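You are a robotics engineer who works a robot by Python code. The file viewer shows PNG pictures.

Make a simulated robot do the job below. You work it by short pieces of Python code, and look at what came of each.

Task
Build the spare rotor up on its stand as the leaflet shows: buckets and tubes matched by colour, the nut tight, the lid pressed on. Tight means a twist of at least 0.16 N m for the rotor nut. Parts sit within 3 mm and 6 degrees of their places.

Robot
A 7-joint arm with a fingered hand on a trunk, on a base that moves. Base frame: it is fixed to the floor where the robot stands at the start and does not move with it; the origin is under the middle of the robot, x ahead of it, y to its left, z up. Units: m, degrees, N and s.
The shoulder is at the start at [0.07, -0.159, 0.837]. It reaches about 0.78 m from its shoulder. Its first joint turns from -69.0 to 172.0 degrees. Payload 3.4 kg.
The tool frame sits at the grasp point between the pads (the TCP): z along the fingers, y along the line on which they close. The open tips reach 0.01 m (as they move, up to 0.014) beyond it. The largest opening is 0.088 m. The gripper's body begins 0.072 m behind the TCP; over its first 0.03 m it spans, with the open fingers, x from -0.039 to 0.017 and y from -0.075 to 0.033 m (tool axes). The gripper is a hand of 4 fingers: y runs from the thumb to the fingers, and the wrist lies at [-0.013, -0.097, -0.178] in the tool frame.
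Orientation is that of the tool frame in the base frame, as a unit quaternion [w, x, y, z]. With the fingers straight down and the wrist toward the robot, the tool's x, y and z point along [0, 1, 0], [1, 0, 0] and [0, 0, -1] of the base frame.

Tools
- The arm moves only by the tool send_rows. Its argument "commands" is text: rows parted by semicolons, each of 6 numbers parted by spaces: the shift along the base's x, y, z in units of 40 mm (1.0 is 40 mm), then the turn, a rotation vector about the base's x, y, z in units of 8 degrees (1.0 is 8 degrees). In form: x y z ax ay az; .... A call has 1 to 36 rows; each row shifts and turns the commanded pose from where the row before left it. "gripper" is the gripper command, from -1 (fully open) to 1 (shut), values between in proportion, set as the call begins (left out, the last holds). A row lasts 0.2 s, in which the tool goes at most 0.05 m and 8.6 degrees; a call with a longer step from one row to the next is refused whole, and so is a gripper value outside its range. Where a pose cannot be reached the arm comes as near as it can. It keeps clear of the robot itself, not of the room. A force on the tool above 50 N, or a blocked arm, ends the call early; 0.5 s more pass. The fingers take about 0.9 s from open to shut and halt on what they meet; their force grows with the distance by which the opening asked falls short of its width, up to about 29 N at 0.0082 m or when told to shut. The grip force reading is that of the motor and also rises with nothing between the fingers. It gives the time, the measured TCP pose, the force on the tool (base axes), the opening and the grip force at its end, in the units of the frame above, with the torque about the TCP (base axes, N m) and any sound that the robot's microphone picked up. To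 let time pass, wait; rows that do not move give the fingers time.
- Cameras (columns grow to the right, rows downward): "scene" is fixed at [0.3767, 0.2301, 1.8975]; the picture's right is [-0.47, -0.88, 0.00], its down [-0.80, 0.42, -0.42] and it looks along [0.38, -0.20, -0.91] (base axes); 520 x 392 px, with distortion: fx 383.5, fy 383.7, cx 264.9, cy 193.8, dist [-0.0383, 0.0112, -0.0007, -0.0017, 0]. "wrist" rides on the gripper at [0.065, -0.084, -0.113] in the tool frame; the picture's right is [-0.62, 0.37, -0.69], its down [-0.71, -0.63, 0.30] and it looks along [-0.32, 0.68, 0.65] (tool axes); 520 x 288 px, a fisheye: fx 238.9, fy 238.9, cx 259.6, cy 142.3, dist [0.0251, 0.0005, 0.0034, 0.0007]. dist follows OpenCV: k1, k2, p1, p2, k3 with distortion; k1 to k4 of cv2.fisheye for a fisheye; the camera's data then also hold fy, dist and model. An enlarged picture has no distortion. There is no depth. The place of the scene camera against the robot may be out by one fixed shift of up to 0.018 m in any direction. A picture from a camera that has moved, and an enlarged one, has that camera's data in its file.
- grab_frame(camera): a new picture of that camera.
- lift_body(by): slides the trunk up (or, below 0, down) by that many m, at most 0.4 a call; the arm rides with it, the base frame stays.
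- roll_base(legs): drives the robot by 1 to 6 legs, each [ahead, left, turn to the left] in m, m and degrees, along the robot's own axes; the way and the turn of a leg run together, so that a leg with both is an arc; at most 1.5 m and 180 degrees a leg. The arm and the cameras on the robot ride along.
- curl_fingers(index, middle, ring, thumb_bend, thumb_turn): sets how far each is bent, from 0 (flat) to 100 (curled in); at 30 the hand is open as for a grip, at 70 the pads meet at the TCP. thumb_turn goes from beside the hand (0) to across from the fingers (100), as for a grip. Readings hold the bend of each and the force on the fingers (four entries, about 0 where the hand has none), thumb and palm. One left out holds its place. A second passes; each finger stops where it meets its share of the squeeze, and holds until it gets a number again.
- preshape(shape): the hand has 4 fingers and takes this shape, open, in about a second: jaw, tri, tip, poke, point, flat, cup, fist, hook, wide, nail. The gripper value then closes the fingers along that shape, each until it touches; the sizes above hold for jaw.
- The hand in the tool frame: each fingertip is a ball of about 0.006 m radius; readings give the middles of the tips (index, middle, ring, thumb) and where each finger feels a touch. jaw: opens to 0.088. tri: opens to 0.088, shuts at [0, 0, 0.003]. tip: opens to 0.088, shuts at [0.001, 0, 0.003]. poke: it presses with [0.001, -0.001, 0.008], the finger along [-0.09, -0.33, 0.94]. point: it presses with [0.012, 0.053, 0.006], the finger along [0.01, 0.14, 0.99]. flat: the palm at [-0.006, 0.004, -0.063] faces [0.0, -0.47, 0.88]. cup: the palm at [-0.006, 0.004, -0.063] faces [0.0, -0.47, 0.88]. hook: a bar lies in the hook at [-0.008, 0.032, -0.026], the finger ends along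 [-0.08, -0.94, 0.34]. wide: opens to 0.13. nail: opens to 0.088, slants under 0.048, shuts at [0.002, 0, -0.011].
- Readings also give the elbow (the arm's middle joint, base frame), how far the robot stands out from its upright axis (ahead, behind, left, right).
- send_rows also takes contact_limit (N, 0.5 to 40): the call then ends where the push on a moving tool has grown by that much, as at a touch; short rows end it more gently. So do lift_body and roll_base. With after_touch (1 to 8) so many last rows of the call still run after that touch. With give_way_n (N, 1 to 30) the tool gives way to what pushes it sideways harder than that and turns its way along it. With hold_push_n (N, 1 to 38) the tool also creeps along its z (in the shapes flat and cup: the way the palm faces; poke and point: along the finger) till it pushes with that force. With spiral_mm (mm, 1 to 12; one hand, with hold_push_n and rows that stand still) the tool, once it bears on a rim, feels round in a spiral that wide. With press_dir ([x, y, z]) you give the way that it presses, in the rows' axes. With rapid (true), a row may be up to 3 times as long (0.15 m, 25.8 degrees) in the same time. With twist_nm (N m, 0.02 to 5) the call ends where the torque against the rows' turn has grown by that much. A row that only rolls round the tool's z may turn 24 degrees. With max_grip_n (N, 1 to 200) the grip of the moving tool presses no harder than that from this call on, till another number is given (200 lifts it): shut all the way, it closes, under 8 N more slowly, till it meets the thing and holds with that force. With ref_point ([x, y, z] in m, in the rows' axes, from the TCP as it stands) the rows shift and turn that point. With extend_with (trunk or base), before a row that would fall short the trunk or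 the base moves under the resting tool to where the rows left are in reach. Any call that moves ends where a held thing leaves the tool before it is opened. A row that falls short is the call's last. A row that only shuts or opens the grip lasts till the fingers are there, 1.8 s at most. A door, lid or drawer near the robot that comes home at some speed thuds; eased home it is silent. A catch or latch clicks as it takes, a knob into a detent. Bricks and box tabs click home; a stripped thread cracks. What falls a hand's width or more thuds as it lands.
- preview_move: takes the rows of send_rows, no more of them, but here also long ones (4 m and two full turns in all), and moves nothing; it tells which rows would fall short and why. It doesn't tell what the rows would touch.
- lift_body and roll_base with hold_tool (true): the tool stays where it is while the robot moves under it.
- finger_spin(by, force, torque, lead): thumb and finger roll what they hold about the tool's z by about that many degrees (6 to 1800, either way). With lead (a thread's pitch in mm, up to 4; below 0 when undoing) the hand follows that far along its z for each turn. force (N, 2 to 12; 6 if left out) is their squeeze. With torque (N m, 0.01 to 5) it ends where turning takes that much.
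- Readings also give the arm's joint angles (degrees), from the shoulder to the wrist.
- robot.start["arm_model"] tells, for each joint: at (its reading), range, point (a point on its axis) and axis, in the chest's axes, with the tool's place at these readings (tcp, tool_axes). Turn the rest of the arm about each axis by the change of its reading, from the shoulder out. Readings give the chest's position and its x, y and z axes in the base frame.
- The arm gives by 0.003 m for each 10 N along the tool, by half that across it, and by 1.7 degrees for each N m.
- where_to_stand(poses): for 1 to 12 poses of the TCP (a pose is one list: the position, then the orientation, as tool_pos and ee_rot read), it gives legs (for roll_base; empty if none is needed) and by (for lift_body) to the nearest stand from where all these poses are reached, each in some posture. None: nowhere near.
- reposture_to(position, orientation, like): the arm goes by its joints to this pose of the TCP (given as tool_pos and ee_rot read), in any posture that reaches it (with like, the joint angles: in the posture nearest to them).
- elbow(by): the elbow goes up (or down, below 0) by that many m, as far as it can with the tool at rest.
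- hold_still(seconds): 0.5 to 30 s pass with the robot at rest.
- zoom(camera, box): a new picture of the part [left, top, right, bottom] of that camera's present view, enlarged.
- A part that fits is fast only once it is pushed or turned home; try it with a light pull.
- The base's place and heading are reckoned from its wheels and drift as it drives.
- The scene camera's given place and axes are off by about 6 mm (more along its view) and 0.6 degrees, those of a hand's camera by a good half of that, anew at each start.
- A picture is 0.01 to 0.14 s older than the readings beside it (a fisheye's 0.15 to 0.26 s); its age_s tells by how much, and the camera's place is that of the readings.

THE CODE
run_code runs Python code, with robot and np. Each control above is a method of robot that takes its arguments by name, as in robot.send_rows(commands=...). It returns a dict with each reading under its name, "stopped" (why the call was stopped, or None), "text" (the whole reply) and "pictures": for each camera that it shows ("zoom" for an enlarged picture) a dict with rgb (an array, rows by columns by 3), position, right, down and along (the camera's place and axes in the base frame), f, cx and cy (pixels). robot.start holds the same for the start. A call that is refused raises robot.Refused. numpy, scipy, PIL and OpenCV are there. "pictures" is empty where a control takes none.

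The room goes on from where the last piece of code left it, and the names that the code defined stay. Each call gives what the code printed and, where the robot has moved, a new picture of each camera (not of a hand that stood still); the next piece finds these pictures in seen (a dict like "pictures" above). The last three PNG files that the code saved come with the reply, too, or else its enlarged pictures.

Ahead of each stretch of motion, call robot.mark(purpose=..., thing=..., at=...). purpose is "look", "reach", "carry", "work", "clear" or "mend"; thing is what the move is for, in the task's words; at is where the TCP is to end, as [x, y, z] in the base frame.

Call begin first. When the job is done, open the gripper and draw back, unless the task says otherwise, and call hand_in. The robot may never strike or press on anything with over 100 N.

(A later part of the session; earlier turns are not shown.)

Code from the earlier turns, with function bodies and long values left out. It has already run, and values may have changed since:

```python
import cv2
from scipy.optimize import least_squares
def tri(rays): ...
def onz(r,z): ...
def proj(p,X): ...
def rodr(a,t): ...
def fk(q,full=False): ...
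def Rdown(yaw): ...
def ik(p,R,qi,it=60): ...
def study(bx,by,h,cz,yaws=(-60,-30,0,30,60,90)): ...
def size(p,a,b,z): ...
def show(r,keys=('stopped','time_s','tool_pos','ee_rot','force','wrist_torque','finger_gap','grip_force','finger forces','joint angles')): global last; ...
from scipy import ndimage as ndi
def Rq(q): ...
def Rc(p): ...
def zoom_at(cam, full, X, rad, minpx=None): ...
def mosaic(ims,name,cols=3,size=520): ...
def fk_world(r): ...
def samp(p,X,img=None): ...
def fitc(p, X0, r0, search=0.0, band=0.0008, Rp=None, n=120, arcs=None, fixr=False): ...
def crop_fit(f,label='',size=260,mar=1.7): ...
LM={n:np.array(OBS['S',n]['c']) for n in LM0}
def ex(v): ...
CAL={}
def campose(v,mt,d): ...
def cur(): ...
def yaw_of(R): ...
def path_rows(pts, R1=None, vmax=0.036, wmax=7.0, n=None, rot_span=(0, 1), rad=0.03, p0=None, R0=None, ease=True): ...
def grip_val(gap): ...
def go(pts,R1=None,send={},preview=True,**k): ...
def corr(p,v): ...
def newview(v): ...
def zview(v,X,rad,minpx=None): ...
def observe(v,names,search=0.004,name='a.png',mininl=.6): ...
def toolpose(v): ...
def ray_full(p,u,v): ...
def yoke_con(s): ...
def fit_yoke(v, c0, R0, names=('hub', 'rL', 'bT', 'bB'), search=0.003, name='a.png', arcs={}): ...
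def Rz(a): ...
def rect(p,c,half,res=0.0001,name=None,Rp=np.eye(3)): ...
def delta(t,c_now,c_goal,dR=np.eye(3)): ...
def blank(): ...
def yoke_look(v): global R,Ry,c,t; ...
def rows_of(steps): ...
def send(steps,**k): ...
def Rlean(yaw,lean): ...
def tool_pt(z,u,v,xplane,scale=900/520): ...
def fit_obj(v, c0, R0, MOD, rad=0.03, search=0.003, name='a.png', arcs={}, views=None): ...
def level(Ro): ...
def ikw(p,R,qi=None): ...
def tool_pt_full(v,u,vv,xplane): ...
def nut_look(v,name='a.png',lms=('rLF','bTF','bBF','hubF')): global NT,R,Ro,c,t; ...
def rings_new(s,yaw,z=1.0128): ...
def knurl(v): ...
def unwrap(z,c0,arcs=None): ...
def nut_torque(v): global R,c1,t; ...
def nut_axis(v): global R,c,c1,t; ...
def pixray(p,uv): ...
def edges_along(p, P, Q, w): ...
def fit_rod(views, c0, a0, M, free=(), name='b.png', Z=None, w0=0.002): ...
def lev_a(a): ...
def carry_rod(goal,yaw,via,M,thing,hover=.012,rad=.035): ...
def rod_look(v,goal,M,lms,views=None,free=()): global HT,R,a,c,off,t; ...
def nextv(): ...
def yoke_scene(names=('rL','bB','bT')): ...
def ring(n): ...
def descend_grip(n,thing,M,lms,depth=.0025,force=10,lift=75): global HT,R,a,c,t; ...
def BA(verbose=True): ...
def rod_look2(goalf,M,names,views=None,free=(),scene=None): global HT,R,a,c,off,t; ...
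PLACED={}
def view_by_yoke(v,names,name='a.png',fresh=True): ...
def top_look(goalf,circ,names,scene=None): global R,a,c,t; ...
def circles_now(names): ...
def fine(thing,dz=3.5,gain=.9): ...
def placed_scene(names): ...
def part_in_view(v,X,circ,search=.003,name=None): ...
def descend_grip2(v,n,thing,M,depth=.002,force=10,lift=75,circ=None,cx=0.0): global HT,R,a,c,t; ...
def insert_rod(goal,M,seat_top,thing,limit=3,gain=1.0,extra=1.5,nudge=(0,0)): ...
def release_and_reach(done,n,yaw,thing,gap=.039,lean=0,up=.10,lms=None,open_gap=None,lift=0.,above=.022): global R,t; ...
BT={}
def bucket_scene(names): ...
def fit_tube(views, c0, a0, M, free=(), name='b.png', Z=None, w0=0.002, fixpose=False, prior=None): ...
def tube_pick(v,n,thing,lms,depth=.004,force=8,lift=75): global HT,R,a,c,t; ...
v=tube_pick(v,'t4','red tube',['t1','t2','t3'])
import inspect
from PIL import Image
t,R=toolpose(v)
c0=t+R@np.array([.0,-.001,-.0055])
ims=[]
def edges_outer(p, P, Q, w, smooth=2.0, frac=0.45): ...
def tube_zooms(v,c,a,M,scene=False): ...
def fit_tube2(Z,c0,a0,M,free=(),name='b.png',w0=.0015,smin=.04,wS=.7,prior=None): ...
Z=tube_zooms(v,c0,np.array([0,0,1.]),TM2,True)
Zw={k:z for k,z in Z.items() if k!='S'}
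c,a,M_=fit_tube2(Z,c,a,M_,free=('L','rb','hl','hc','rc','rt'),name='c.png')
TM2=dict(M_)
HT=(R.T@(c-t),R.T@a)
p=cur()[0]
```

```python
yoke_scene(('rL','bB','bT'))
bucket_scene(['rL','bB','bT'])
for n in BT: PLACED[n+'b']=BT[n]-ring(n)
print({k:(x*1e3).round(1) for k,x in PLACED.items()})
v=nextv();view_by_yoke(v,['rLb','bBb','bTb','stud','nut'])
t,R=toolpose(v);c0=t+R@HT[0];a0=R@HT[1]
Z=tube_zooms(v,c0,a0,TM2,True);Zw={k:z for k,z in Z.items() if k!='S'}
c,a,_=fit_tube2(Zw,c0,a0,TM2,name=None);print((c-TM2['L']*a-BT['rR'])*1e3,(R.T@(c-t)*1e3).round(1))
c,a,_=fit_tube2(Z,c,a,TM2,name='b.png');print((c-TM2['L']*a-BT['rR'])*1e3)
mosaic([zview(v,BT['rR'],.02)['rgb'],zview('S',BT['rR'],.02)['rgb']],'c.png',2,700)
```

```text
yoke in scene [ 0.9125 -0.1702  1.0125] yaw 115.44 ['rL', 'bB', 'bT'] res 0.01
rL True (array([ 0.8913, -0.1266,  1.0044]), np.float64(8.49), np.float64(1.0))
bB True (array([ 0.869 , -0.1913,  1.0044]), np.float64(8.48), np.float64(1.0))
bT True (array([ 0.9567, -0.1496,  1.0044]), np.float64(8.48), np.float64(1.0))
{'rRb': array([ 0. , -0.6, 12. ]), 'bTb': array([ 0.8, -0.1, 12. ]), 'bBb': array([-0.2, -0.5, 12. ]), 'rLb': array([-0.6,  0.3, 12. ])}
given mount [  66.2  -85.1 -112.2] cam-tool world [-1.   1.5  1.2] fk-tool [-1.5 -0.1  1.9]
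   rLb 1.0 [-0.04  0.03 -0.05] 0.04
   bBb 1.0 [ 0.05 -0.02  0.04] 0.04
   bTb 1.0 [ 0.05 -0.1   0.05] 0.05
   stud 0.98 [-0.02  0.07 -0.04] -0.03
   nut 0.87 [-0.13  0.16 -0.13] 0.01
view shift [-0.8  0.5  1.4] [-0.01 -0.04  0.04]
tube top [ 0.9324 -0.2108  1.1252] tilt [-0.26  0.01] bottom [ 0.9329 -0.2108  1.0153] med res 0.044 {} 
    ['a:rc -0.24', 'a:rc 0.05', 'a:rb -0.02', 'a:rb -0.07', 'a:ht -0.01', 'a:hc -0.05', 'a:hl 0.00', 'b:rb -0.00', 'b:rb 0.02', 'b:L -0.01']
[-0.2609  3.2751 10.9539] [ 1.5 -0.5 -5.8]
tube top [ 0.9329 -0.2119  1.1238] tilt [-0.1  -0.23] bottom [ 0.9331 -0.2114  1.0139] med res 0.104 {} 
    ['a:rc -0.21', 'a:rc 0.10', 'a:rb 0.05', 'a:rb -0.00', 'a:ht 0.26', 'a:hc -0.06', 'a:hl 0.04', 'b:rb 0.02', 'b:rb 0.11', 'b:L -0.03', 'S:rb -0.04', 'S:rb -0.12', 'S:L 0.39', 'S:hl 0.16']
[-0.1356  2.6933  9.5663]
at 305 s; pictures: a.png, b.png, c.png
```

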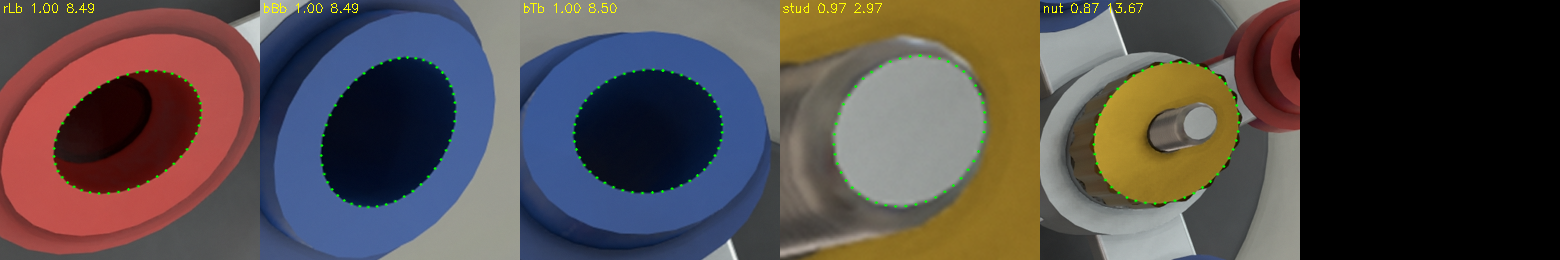

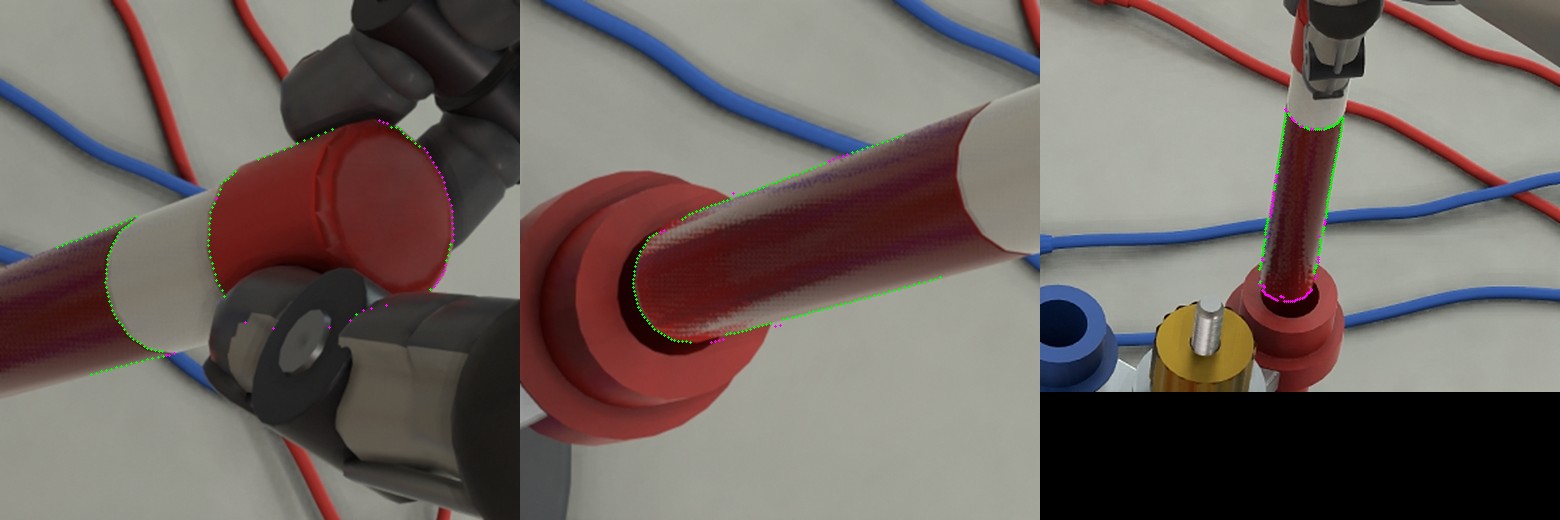

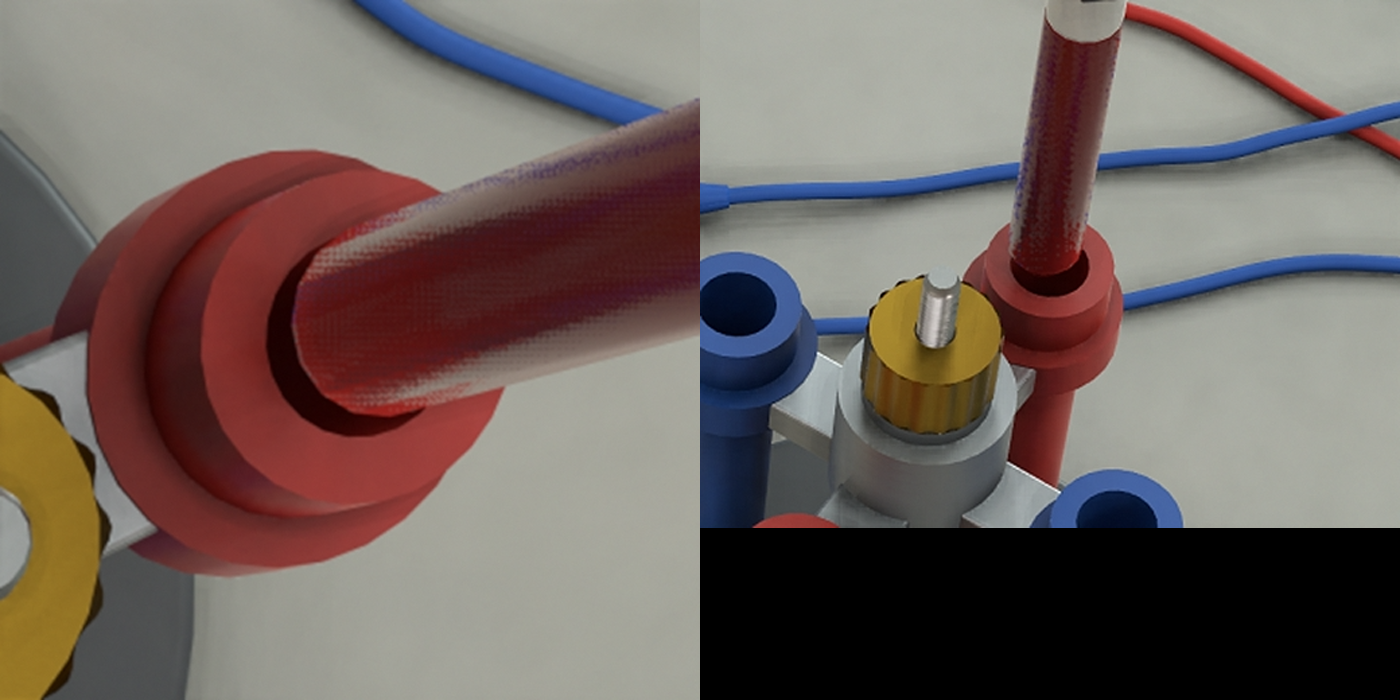

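```python
def mouth_in(p,X,tube_side=None,w=100):
    # bucket mouth from its near arcs (inner and outer rim), centre at the known height
    az=np.degrees(np.arctan2(*(p['position']-X)[[1,0]]));c=np.array(X)
    for it in range(3):
        F=[fitc(p,c,r,band=.0008,arcs=[(az-ww,az+ww)],fixr=True,n=180) for r,ww in ((.00849,w-25),(.01389,w+20))];F=[(f,r) for f,r in zip(F,(.00849,.01389)) if f]
        o=least_squares(lambda x:np.concatenate([np.linalg.norm(f['pts'][:,:2]-x,axis=1)-r for f,r in F])*1e3,c[:2],loss='cauchy',f_scale=.1,x_scale=1e-3);c=np.r_[o.x,X[2]]
    return c,np.median(np.abs(o.fun)),[len(f['pts']) for f,r in F]
def end_ray(p,b,a,M,wrist,name=None):
    # line of sight to the middle of the tube's end, from its outline near the end
    o=p['position'];b=np.array(b)
    for it,w in enumerate((.0012,.0008,.0006)):
        d0=(b-o)/np.linalg.norm(b-o);u=(o-b)-((o-b)@a)*a;du=np.linalg.norm(u);u/=du;n=np.cross(a,u);m=np.cross(d0,n);px=np.linalg.norm(o-b)/p['f'];wp=max(3,w/px);sa=M['rb']/du;S=[]
        for sg in (1,-1):
            e=sa*u+sg*np.sqrt(1-sa*sa)*n;P=b+np.linspace(.002,.035,34)[:,None]*a+M['rb']*e;S.append(pixray(p,edges_outer(p,P,P+.001*e,wp)))
        th=np.radians(np.linspace(-65,65,40));E=np.cos(th)[:,None]*u+np.sin(th)[:,None]*n;P=b+M['rb']*E;uvr=edges_along(p,P,P+.001*E,wp);Dr=pixray(p,uvr)
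        def res(x):
            q=b+x[0]*n+x[1]*m;out=[]
            for d in S: nn=np.cross(d,a);out.append(np.abs(nn@(q-o))/np.linalg.norm(nn,axis=1)-M['rb']-x[2])
            out.append(np.linalg.norm(o+Dr*(((q-o)@a)/(Dr@a))[:,None]-q,axis=1)-M['rb']);out.append([x[2]*2]);return np.concatenate(out)*1e3
        s=least_squares(res,np.zeros(3),loss='cauchy' if it else 'soft_l1',f_scale=.15,x_scale=1e-3);b=b+s.x[0]*n+s.x[1]*m
    im=p['rgb'].copy()
    for uv,e in zip(proj(p,o+np.vstack(S+[Dr])),s.fun): cv2.circle(im,tuple(np.round(uv).astype(int)),1,(0,255,0) if abs(e)<.2 else (255,0,255),-1)
    return b,(b-o)/np.linalg.norm(b-o),im,np.median(np.abs(s.fun))
def tri_end(v,n,b,a,M,name='c.png'):
    L=[];ims=[]
    for w in (v,'S'):
        p=zview(w,(b+BT[n])/2+[0,0,.008],.024);m,e,k=mouth_in(p,BT[n]);q,d,im,e2=end_ray(p,b,a,M,w!='S');ims.append(im)
        print('  ',w,'mouth - known',((m-BT[n])*1e3).round(2),round(e,2),k,'end',((q-m)*1e3).round(2),round(e2,2));L.append((q-m,d))
    A=sum(np.eye(3)-np.outer(d,d) for q,d in L);X=np.linalg.solve(A,sum((np.eye(3)-np.outer(d,d))@q for q,d in L))
    print('   end - mouth by both views',(X*1e3).round(2),'gap',round(np.linalg.norm(np.cross(X-L[0][0],L[0][1]))*2e3,2));mosaic(ims,name,2,700);return X
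X=tri_end(v,'rR',c-TM2['L']*a,a,TM2)
```

```text
W68 mouth - known [ 0.04 -0.03  0.  ] 0.03 [74, 97] end [-0.15  2.68  9.59] 0.03
   S mouth - known [-0.02  0.    0.  ] 0.05 [75, 107] end [-0.73  2.77  9.14] 0.12
   end - mouth by both views [0.16 1.93 7.73] gap 0.21
at 305 s; pictures: c.png
```

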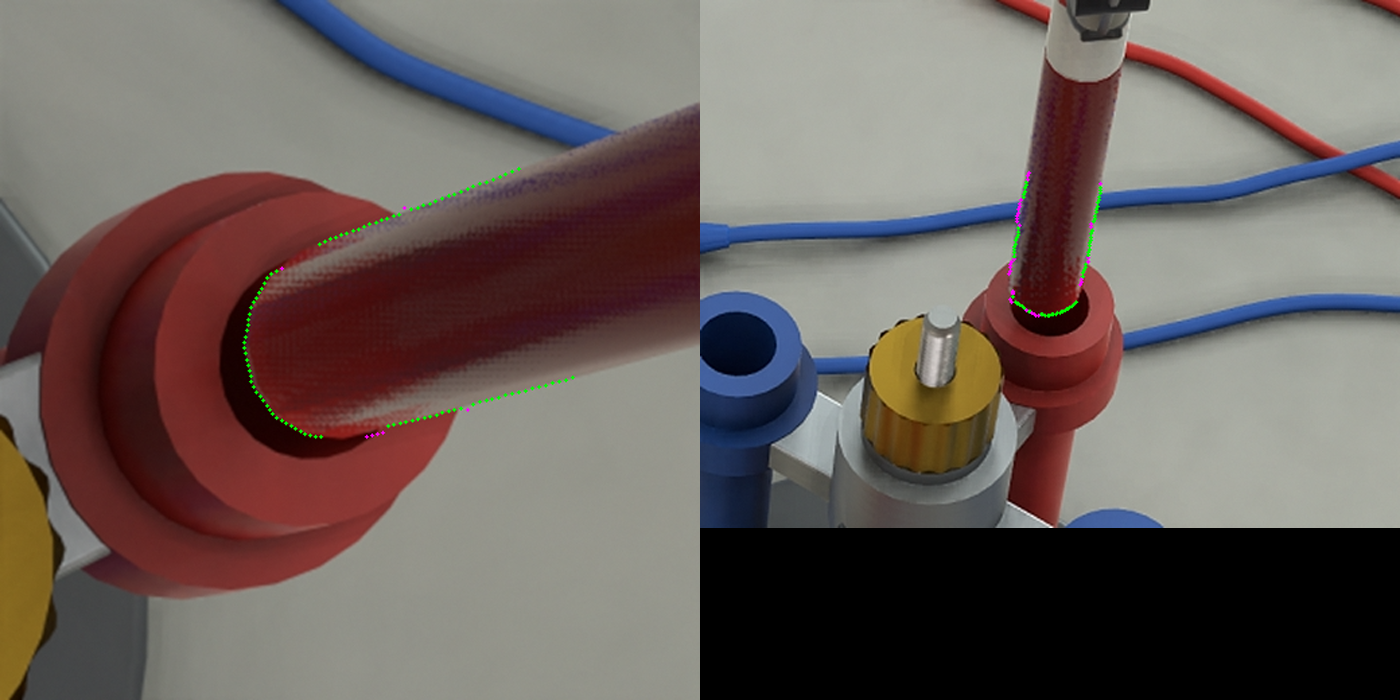

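```python
c2,a2,M2=fit_tube2(Z,c,a,TM2,free=('L','rb','hl','hc','rc','rt'),name='b.png',wS=1)
print(((c2-M2['L']*a2-BT['rR'])*1e3).round(2),(R.T@(c2-t)*1e3).round(1))
# scale check on tubes standing in the rack, in the scene camera alone
for n in ('t1','t2','t3'):
    f=fitc(zview('S',LM[n],.02),LM[n],.009,search=.002);print(n,LM[n].round(4),f['c'].round(4),round(f['r']*1e3,2),f['inl'])
z=zview('S',c-a*.04,.03);Image.fromarray(z['rgb']).resize((1560,1176),Image.LANCZOS).save('c.png')
```

```text
tube top [ 0.9325 -0.2112  1.125 ] tilt [-0.45  0.44] bottom [ 0.9334 -0.2121  1.0123] med res 0.093 {'L': 112.67, 'rb': 7.87, 'hl': 37.83, 'hc': 16.89, 'rc': 9.17, 'rt': 8.67} 
    ['a:rc -0.20', 'a:rc 0.02', 'a:rb -0.00', 'a:rb -0.02', 'a:ht 0.00', 'a:hc -0.02', 'a:hl -0.10', 'b:rb 0.06', 'b:rb 0.06', 'b:L -0.07', 'S:rb -0.11', 'S:rb -0.18', 'S:L 0.06', 'S:hl 0.10']
[0.21 2.05 7.95] [ 1.2 -0.2 -5.6]
t1 [0.8326 0.2625 1.0014] [0.8325 0.2625 1.0014] 8.91 0.7083333333333334
t2 [0.8503 0.2189 1.0014] [0.8501 0.219  1.0014] 8.97 0.7666666666666667
t3 [0.868  0.1753 1.0014] [0.8679 0.1753 1.0014] 8.96 0.7083333333333334
at 305 s; pictures: b.png, c.png
```

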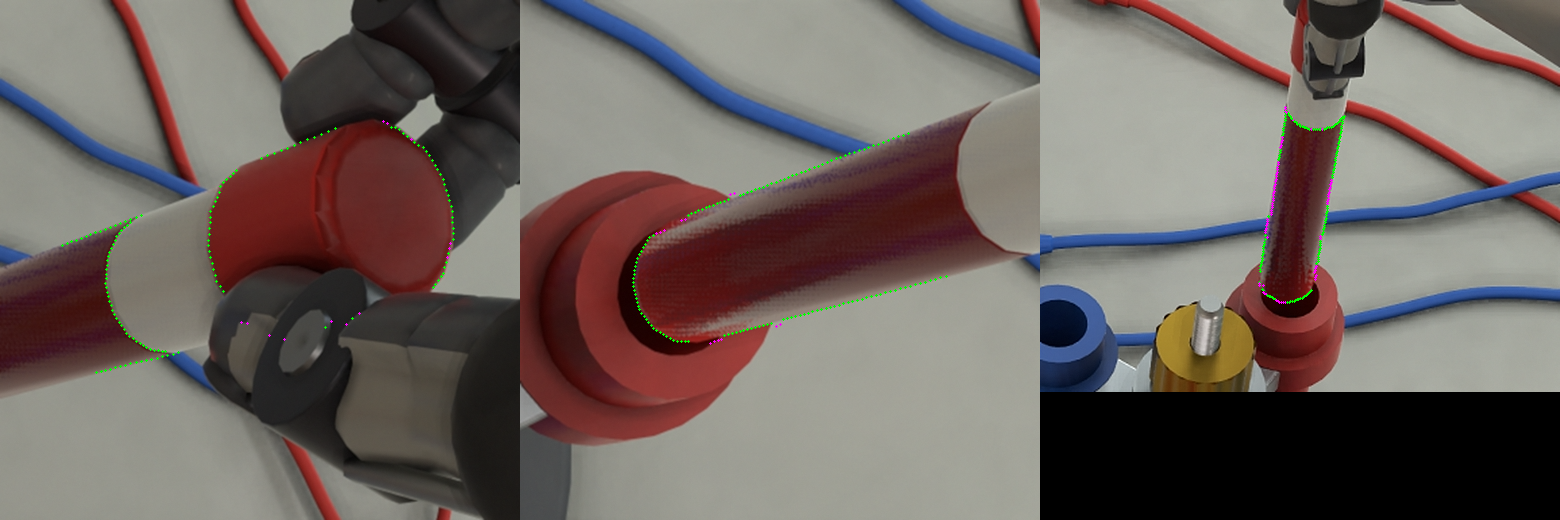

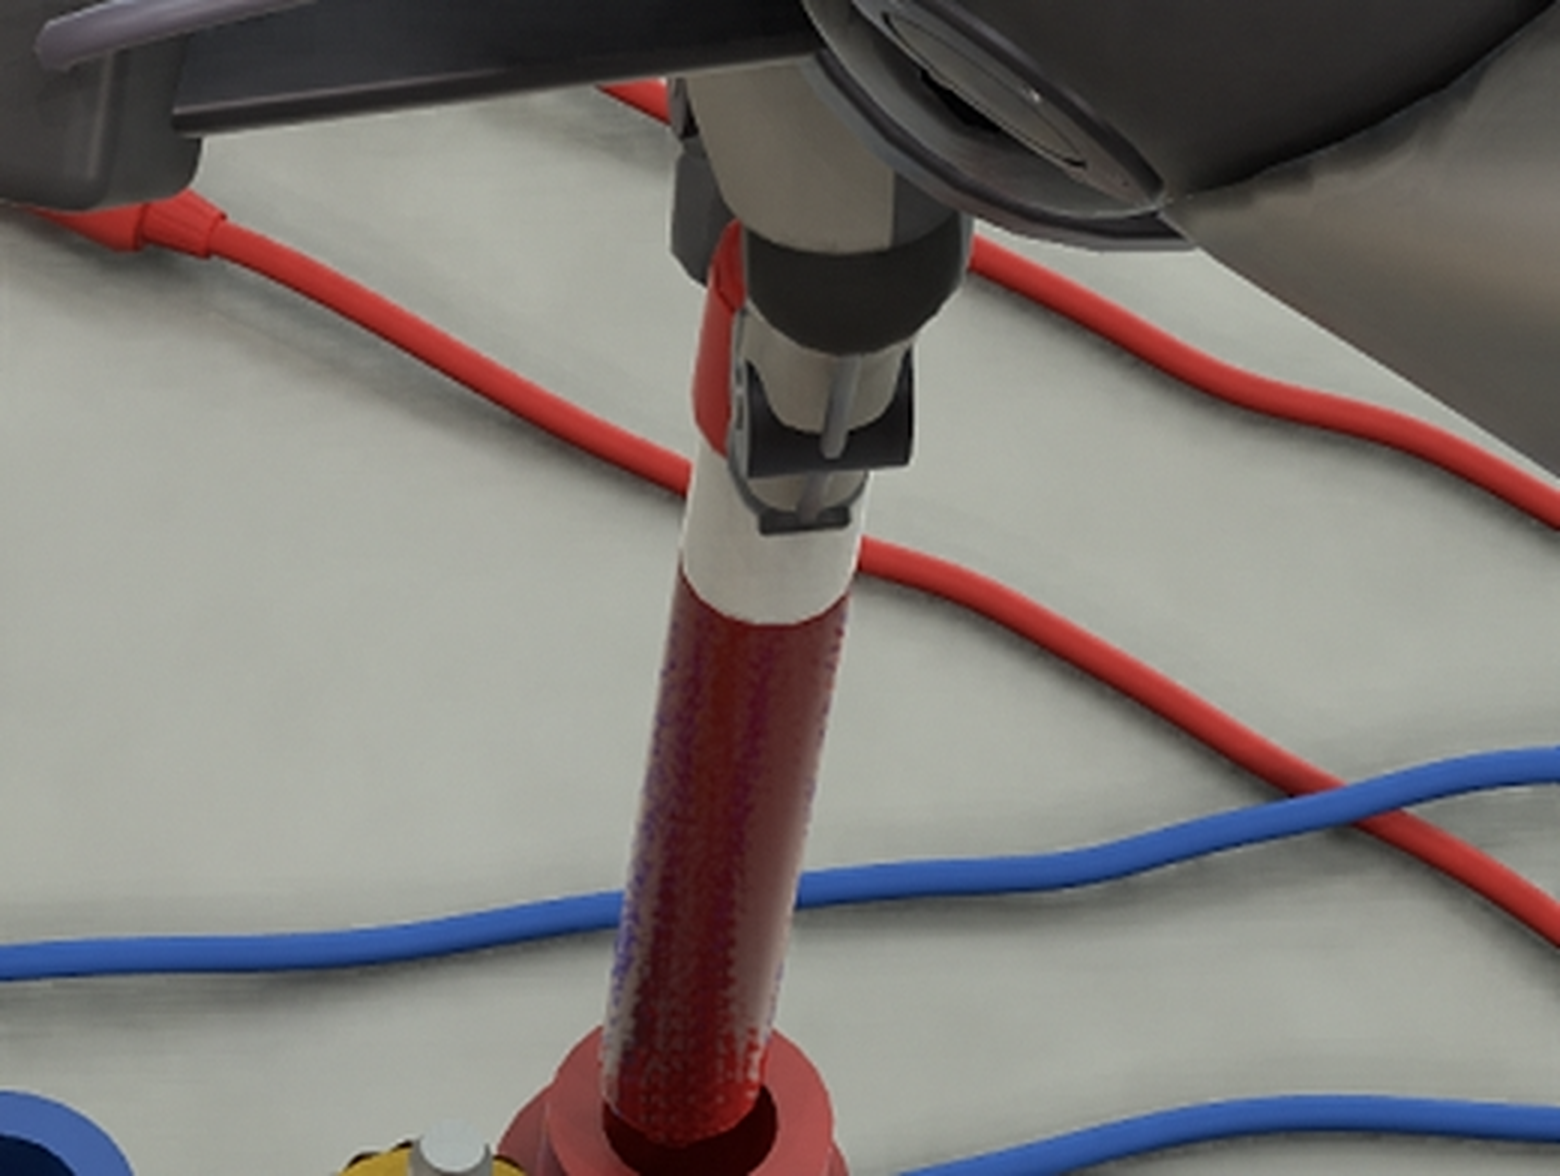

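```python
TM2=dict(M2,rb=.00793);HT=(R.T@(c2-t),R.T@a2);off=X.copy();c,a=c2,a2
def tube_look(n,names,scene=True,sc=None):
    global v,t,R,c,a,HT,off,Z
    if sc: bucket_scene(sc)
    for k in BT: PLACED[k+'b']=BT[k]-ring(k)
    v=nextv();view_by_yoke(v,names);t,R=toolpose(v);c0=t+R@HT[0];a0=R@HT[1]
    Z=tube_zooms(v,c0,a0,TM2);c,a,_=fit_tube2(Z,c0,a0,TM2,name='b.png',w0=.002);off=c-TM2['L']*a-BT[n]
    print(v,'top in tool',(R.T@(c-t)*1e3).round(1),'end - mouth by hand camera',(off*1e3).round(2));HT=(R.T@(c-t),R.T@a)
    if scene: return tri_end(v,n,c-TM2['L']*a,a,TM2)
fine('red tube',dz=3.3,gain=.85)
X=tube_look('rR',['rLb','bBb','bTb','stud','nut'])
```

```text
stopped=None; time_s=306.0; tool_pos=[0.9332, -0.2159, 1.1138]; ee_rot=[0.004, 0.886, 0.464, 0.015]; force=[0.6, 0.4, 0.0]; wrist_torque=[0.02, 0.01, -0.01]; finger_gap=0.0118; grip_force=5.0; finger forces=[2.5, 2.8, 0.0, 0.0, 4.9, 0.0]; joint angles=[142.5, 77.0, 43.7, 76.4, 66.8, 76.3, -120.0]
  moved mm [ 0.2 -3.1 -4.2] yaw -34.7 ['touch: [[0.0048, 0.0066, 0.0032], [-0.0059, 0.0064, 0.0027], -, [0.0002, -0.0108, 0.0022]]', "joints allow a turn about the tool's z of: [70.0, -40.0]"]
given mount [  65.6  -84.3 -110.5] cam-tool world [-0.6  0.6 -0.5] fk-tool [-2.1  0.8  1.6]
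   rLb 1.0 [-0.03  0.03 -0.04] 0.04
   bBb 1.0 [ 0.05 -0.03  0.05] 0.05
   bTb 1.0 [ 0.06 -0.09  0.05] 0.05
   stud 0.97 [-0.08  0.09 -0.07] -0.03
   nut 0.88 [-0.15  0.16 -0.14] -0.0
view shift [-1.2  1.4  0.1] [-0.02 -0.05  0.07]
tube top [ 0.9332 -0.2154  1.1177] tilt [ 0.25 -1.02] bottom [ 0.9328 -0.2133  1.005 ] med res 0.052 {} 
    ['a:rc -0.17', 'a:rc 0.03', 'a:rb 0.03', 'a:rb -0.03', 'a:ht -0.02', 'a:hc 0.33', 'a:hl -0.12', 'b:rb 0.03', 'b:rb 0.03', 'b:L 0.04']
W69 top in tool [ 0.1  1.6 -3.7] end - mouth by hand camera [-0.44  0.78  0.63]
   W69 mouth - known [ 0.03 -0.01  0.  ] 0.03 [75, 97] end [-0.48  0.81  0.62] 0.05
   S mouth - known [-0.03  0.01  0.  ] 0.05 [75, 110] end [-0.77  0.71  0.44] 0.12
   end - mouth by both views [-0.34  0.38 -0.27] gap 0.05
at 306 s; pictures: scene, wrist, a.png, b.png, c.png
```

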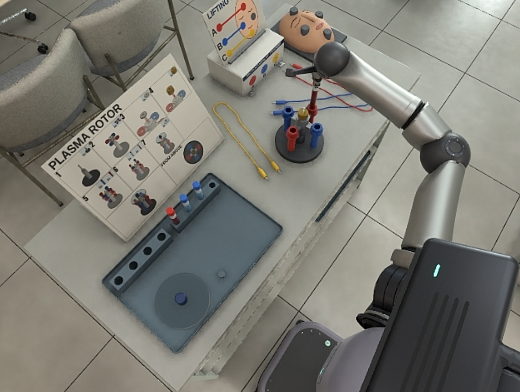

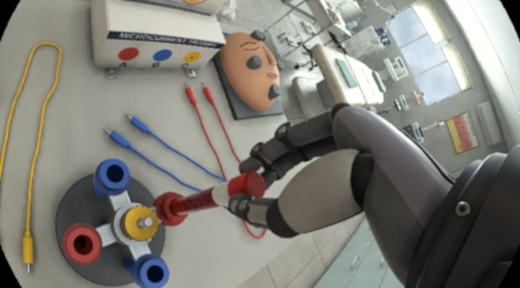

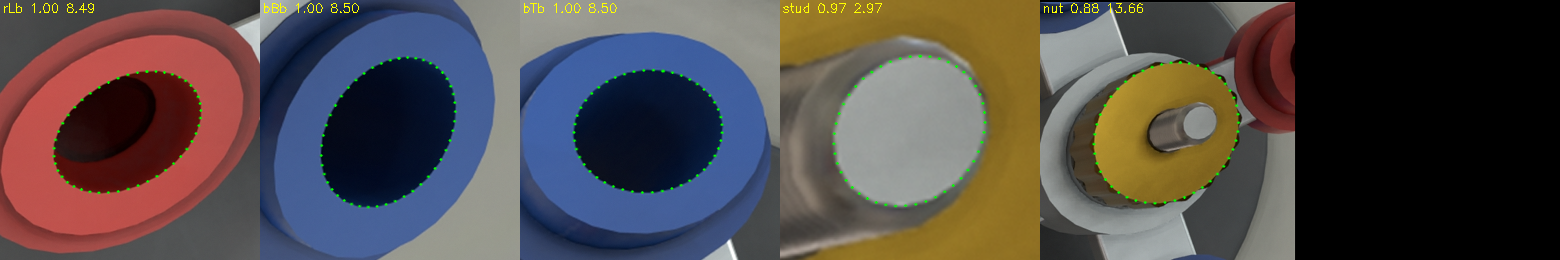

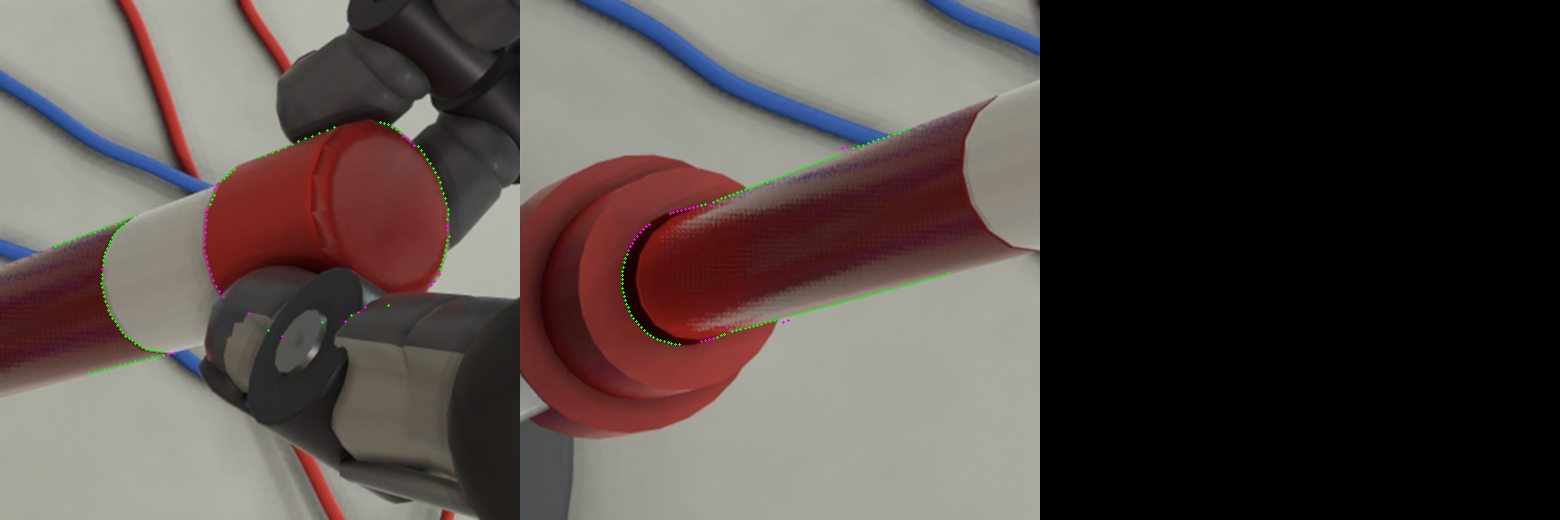

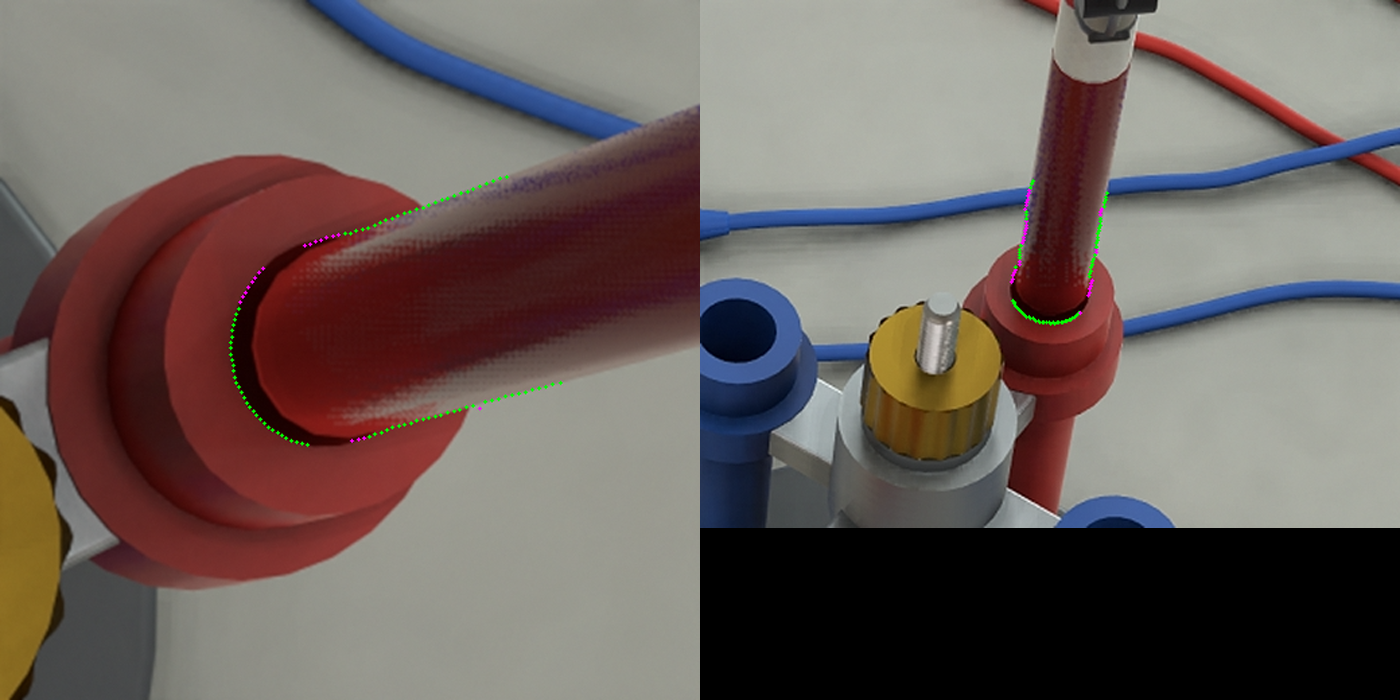

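```python
def edges_dark(p,P,Q,w):
    # step from bright (inside) to dark (outside)
    uv=proj(p,P);nn=proj(p,Q)-uv;nn/=np.linalg.norm(nn,axis=1)[:,None]
    img=cv2.GaussianBlur(np.sqrt(p['rgb'].astype(np.float32).max(-1)+4),(0,0),0.8);s=np.linspace(-w,w,41);U=uv[:,None]+s[None,:,None]*nn[:,None]
    V=ndi.map_coordinates(img,[U[...,1],U[...,0]],order=1,mode='nearest');G=-np.gradient(ndi.gaussian_filter1d(V,1.2,axis=1,mode='nearest'),axis=1)
    k=G.argmax(1);kk=np.clip(k,1,39);i=np.arange(len(k));a0,a1,a2=G[i,kk-1],G[i,kk],G[i,kk+1];of=np.clip(.5*(a0-a2)/np.minimum(a0-2*a1+a2,-1e-9),-1,1)
    ok=(k>1)&(k<39)&(a1/(s[1]-s[0])>0.2)&(V[i,np.clip(kk+int(3/(s[1]-s[0])),0,40)]<8.5)
    return (uv+(s[kk]+of*(s[1]-s[0]))[:,None]*nn)[ok]
DARK=[True]
src=inspect.getsource(end_ray).replace("uvr=edges_along(p,P,P+.001*E,wp)","uvr=(edges_dark if DARK[0] else edges_along)(p,P,P+.001*E,wp)").replace("np.linspace(.002,.035,34)","np.linspace(.008,.038,34)");exec(src)
src2=inspect.getsource(fit_tube2).replace("edges_outer(p,P,P+.001*E,wp,smooth=.7,frac=.8) if hk=='L'","(edges_dark(p,P,P+.001*E,wp) if DARK[0] else edges_outer(p,P,P+.001*E,wp,smooth=.7,frac=.8)) if hk=='L'");exec(src2)
t68,R68=toolpose('W68');HT=(R68.T@(c2-t68),R68.T@a2)
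t,R=toolpose(v);c0=t+R@HT[0];a0=R@HT[1];print('carried over',((c0-TM2['L']*a0-BT['rR'])*1e3).round(2))
c,a,_=fit_tube2(Z,c0,a0,TM2,name='b.png',w0=.0012);print(((c-TM2['L']*a-BT['rR'])*1e3).round(2))
X=tri_end(v,'rR',c0-TM2['L']*a0,a0,TM2)
```

```text
carried over [-0.06  0.04  2.45]
tube top [ 0.9326 -0.2138  1.119 ] tilt [-0.31  0.37] bottom [ 0.9332 -0.2145  1.0063] med res 0.046 {} 
    ['a:rc -0.20', 'a:rc -0.01', 'a:rb -0.06', 'a:rb -0.01', 'a:ht -0.01', 'a:hc 0.05', 'a:hl -0.06', 'b:rb 0.04', 'b:rb 0.05', 'b:L 0.00']
[-0.01 -0.38  1.98]
   W69 mouth - known [ 0.03 -0.02  0.  ] 0.03 [75, 99] end [-0.1  -0.14  2.54] 0.03
   S mouth - known [-0.03  0.01  0.  ] 0.04 [75, 108] end [-0.07 -0.21  2.55] 0.1
   end - mouth by both views [-0.11 -0.14  2.6 ] gap 0.07
at 306 s; pictures: b.png, c.png
```

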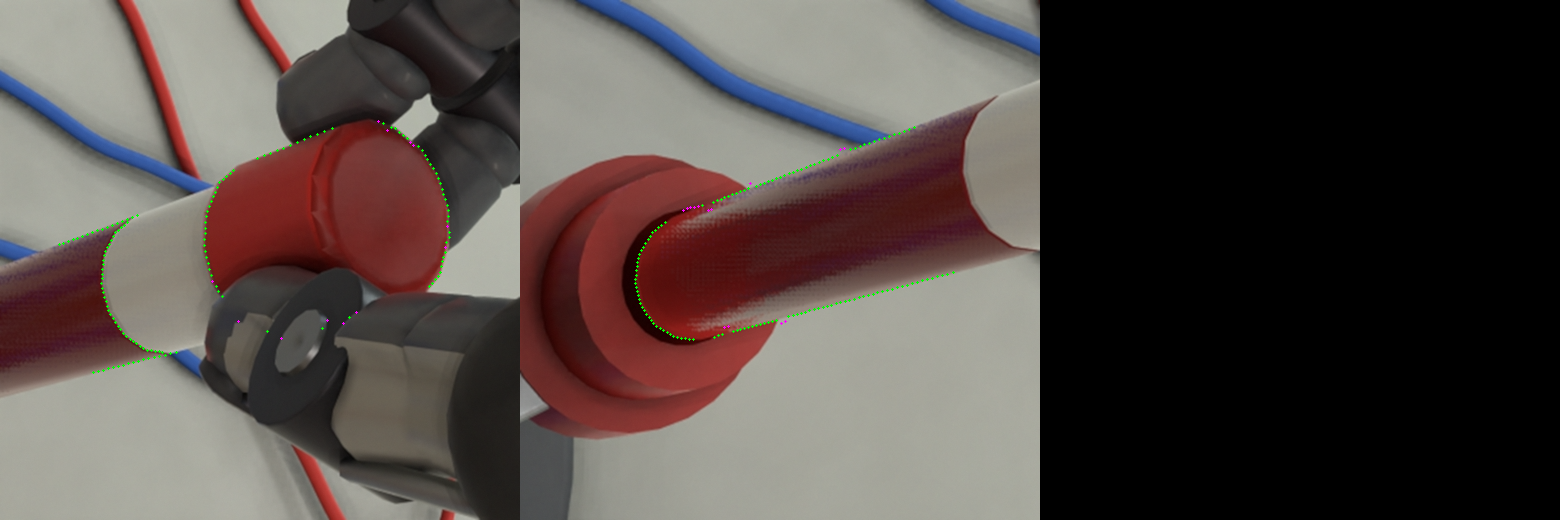

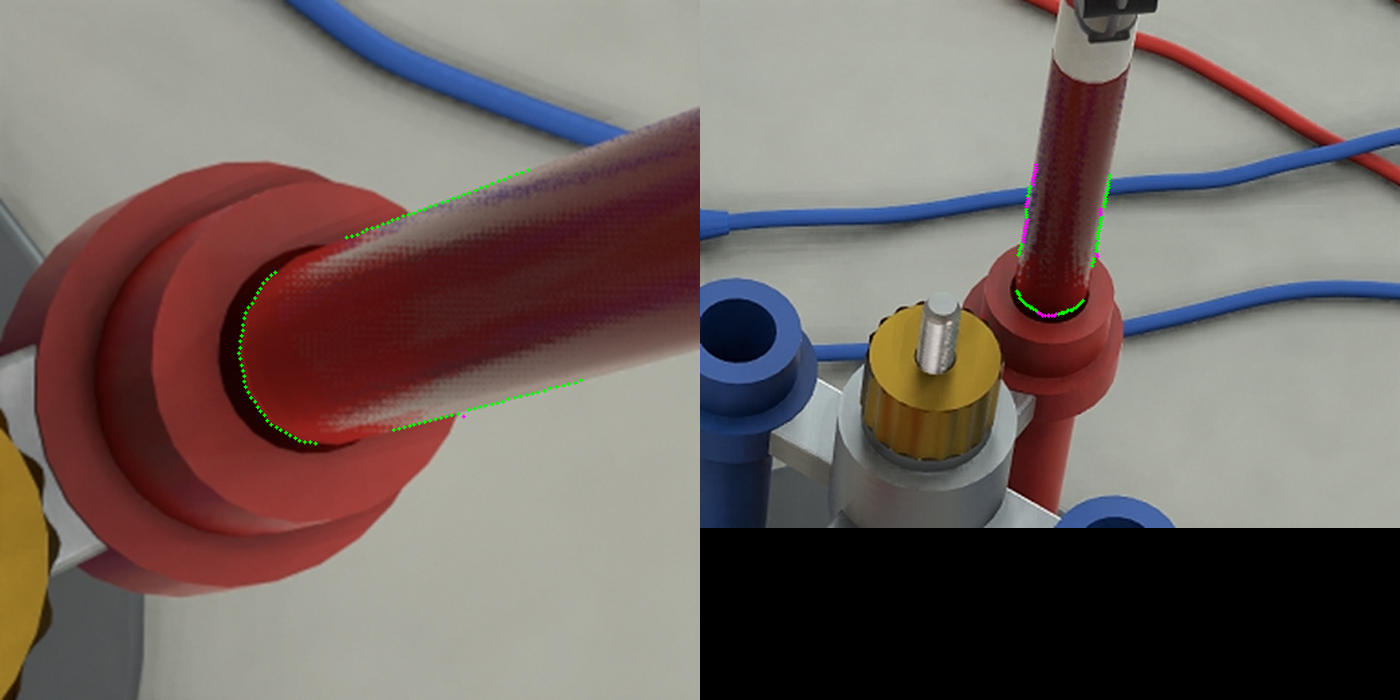

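```python
off=X.copy();HT=(R.T@(c-t),R.T@a)
r=insert_rod(BT['rR'],TM2,.020,'red tube',limit=3,gain=.8)
```

```text
stopped=stopped in row 23: the force on the tool changed by as much as was asked; the commanded pose now lies on the row's line, as far along as the tool got; time_s=311.4; tool_pos=[0.9321, -0.2152, 1.022]; ee_rot=[0.004, 0.886, 0.464, 0.015]; force=[-0.5, 0.0, 1.8]; wrist_torque=[0.0, 0.02, 0.0]; finger_gap=0.0104; grip_force=7.3; finger forces=[3.6, 3.7, 0.0, 0.0, 6.7, 0.1]; joint angles=[134.3, 79.5, 38.3, 79.6, 63.8, 65.0, -111.3]
  moved mm [ -1.1   0.7 -91.8] yaw -34.7 ['touch: [[0.0057, 0.0072, 0.0032], [-0.0061, 0.0069, 0.0029], -, [-0.0012, -0.008, 0.0033]]', "joints allow a turn about the tool's z of: [70.0, -40.0]", "stopped in row 23: the force on the tool changed by as much as was asked; the commanded pose now lies on the row's line, as far along as the tool got"]
at 311 s; pictures: scene, wrist
```

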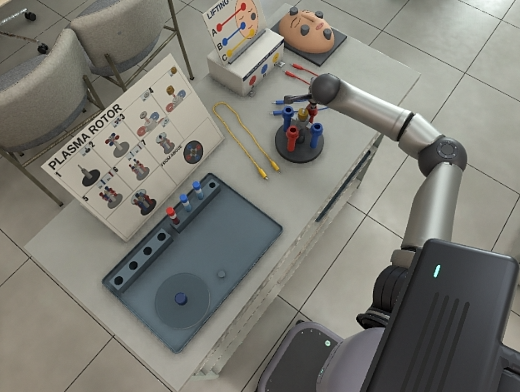

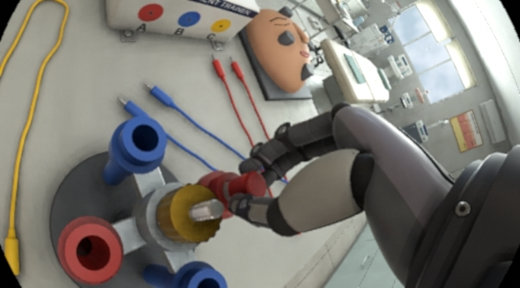

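```python
v=nextv();view_by_yoke(v,['rLb','bTb','stud','nut']);t,R=toolpose(v);c0=t+R@HT[0]
print('top - mouth',((c0-BT['rR'])*1e3).round(1))
mosaic([zview(v,c0-[0,0,.01],.035)['rgb'],zview('S',c0,.05)['rgb']],'b.png',2,760)
```

```text
given mount [  66.1  -83.2 -111.7] cam-tool world [0.6 0.3 0.7] fk-tool [-0.9  0.3  1.3]
   rLb 1.0 [-0.05 -0.03 -0.03] 0.11
   bTb 1.0 [-0.03 -0.01 -0.02] 0.05
   stud 0.89 [0.19 0.02 0.03] -0.04
   nut 0.77 [ 0.01  0.06 -0.02] 0.04
view shift [ 0.1  0.6 -0.3] [ 0.03 -0.01 -0.17]
top - mouth [-0.4  0.2 22.5]
at 311 s; pictures: a.png, b.png
```

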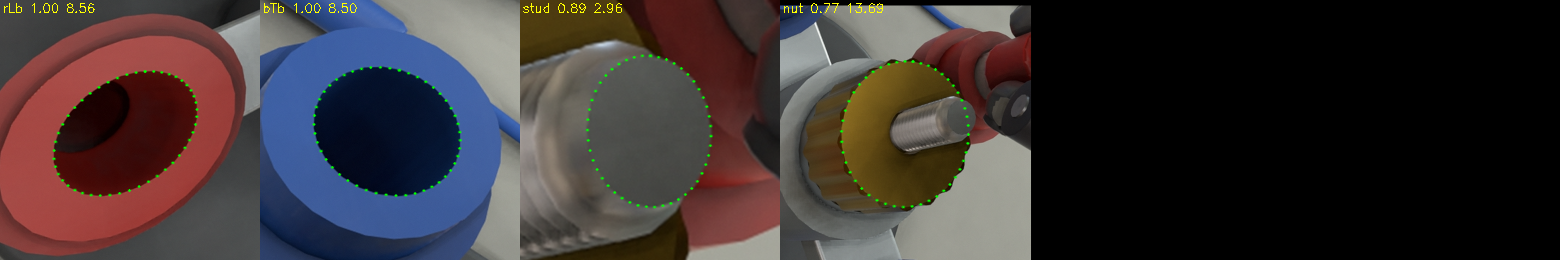

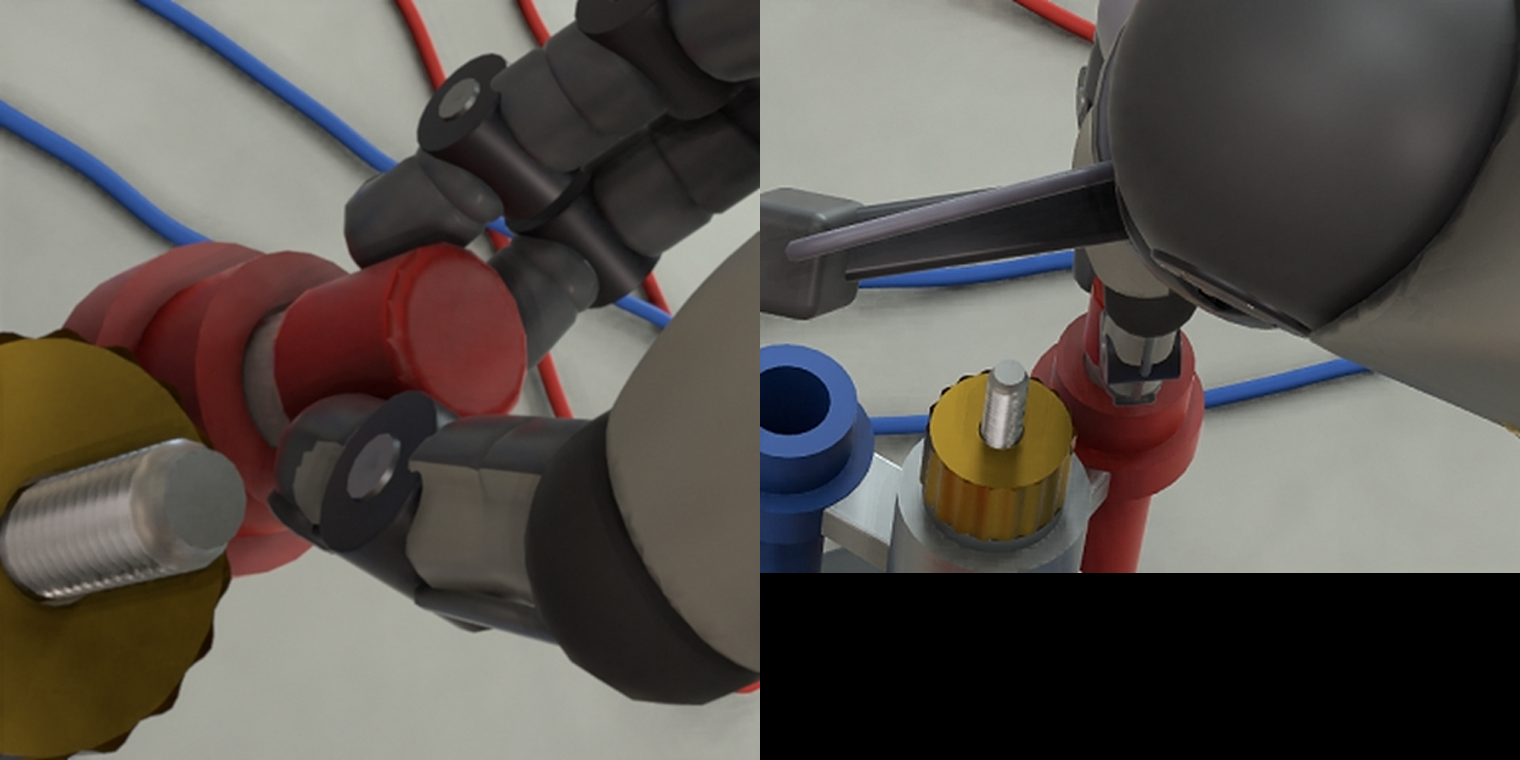

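```python
v=release_and_reach('red tube','t3',5,'blue tube',gap=.037,open_gap=.033,lms=['t1','t2','t3'])
```

```text
stopped=None; time_s=312.7; tool_pos=[0.9326, -0.2152, 1.0215]; ee_rot=[0.004, 0.886, 0.464, 0.015]; force=[-0.4, -0.5, 0.6]; wrist_torque=[0.03, 0.0, 0.02]; finger_gap=0.0332; grip_force=0.0; finger forces=[0.0, 0.0, 0.0, 0.1, 0.0, 0.0]; joint angles=[134.3, 79.5, 38.3, 79.7, 63.7, 65.0, -111.2]
  moved mm [ 0.5  0.  -0.5] yaw -34.7 ['mean force: [-0.15, -0.1, 0.79]', "joints allow a turn about the tool's z of: [70.0, -40.0]"]
stopped=None; time_s=316.5; tool_pos=[0.8682, 0.1756, 1.0219]; ee_rot=[0.0, 0.677, 0.736, -0.002]; force=[-0.3, 0.0, 1.2]; wrist_torque=[0.01, -0.01, 0.01]; finger_gap=0.0366; grip_force=0.1; finger forces=[0.1, 0.1, 0.1, 0.0, 0.1, 0.1]; joint angles=[118.6, 38.4, 49.8, 90.4, 74.3, 58.0, -99.6]
miss [ 0.2  0.3 -1.5] [[0.0069, 0.0236, 0.0027], [-0.0084, 0.0241, 0.0035], [-0.0214, -0.0056, -0.0469], [0.0001, -0.0246, 0.0022]]
given mount [  67.4  -82.8 -112. ] cam-tool world [0.6 2.  1. ] fk-tool [-0.3  1.2  0.5]
cost 61.1 n 202 mount [-0.   1.   0.7] [-0.14  0.03 -0.31]
W71 seen ['t1', 't2', 't3'] part in tool [-1.   0.1 20.9] view [-0.3  0.8  0.4]
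at 317 s; pictures: scene, wrist, a.png
```

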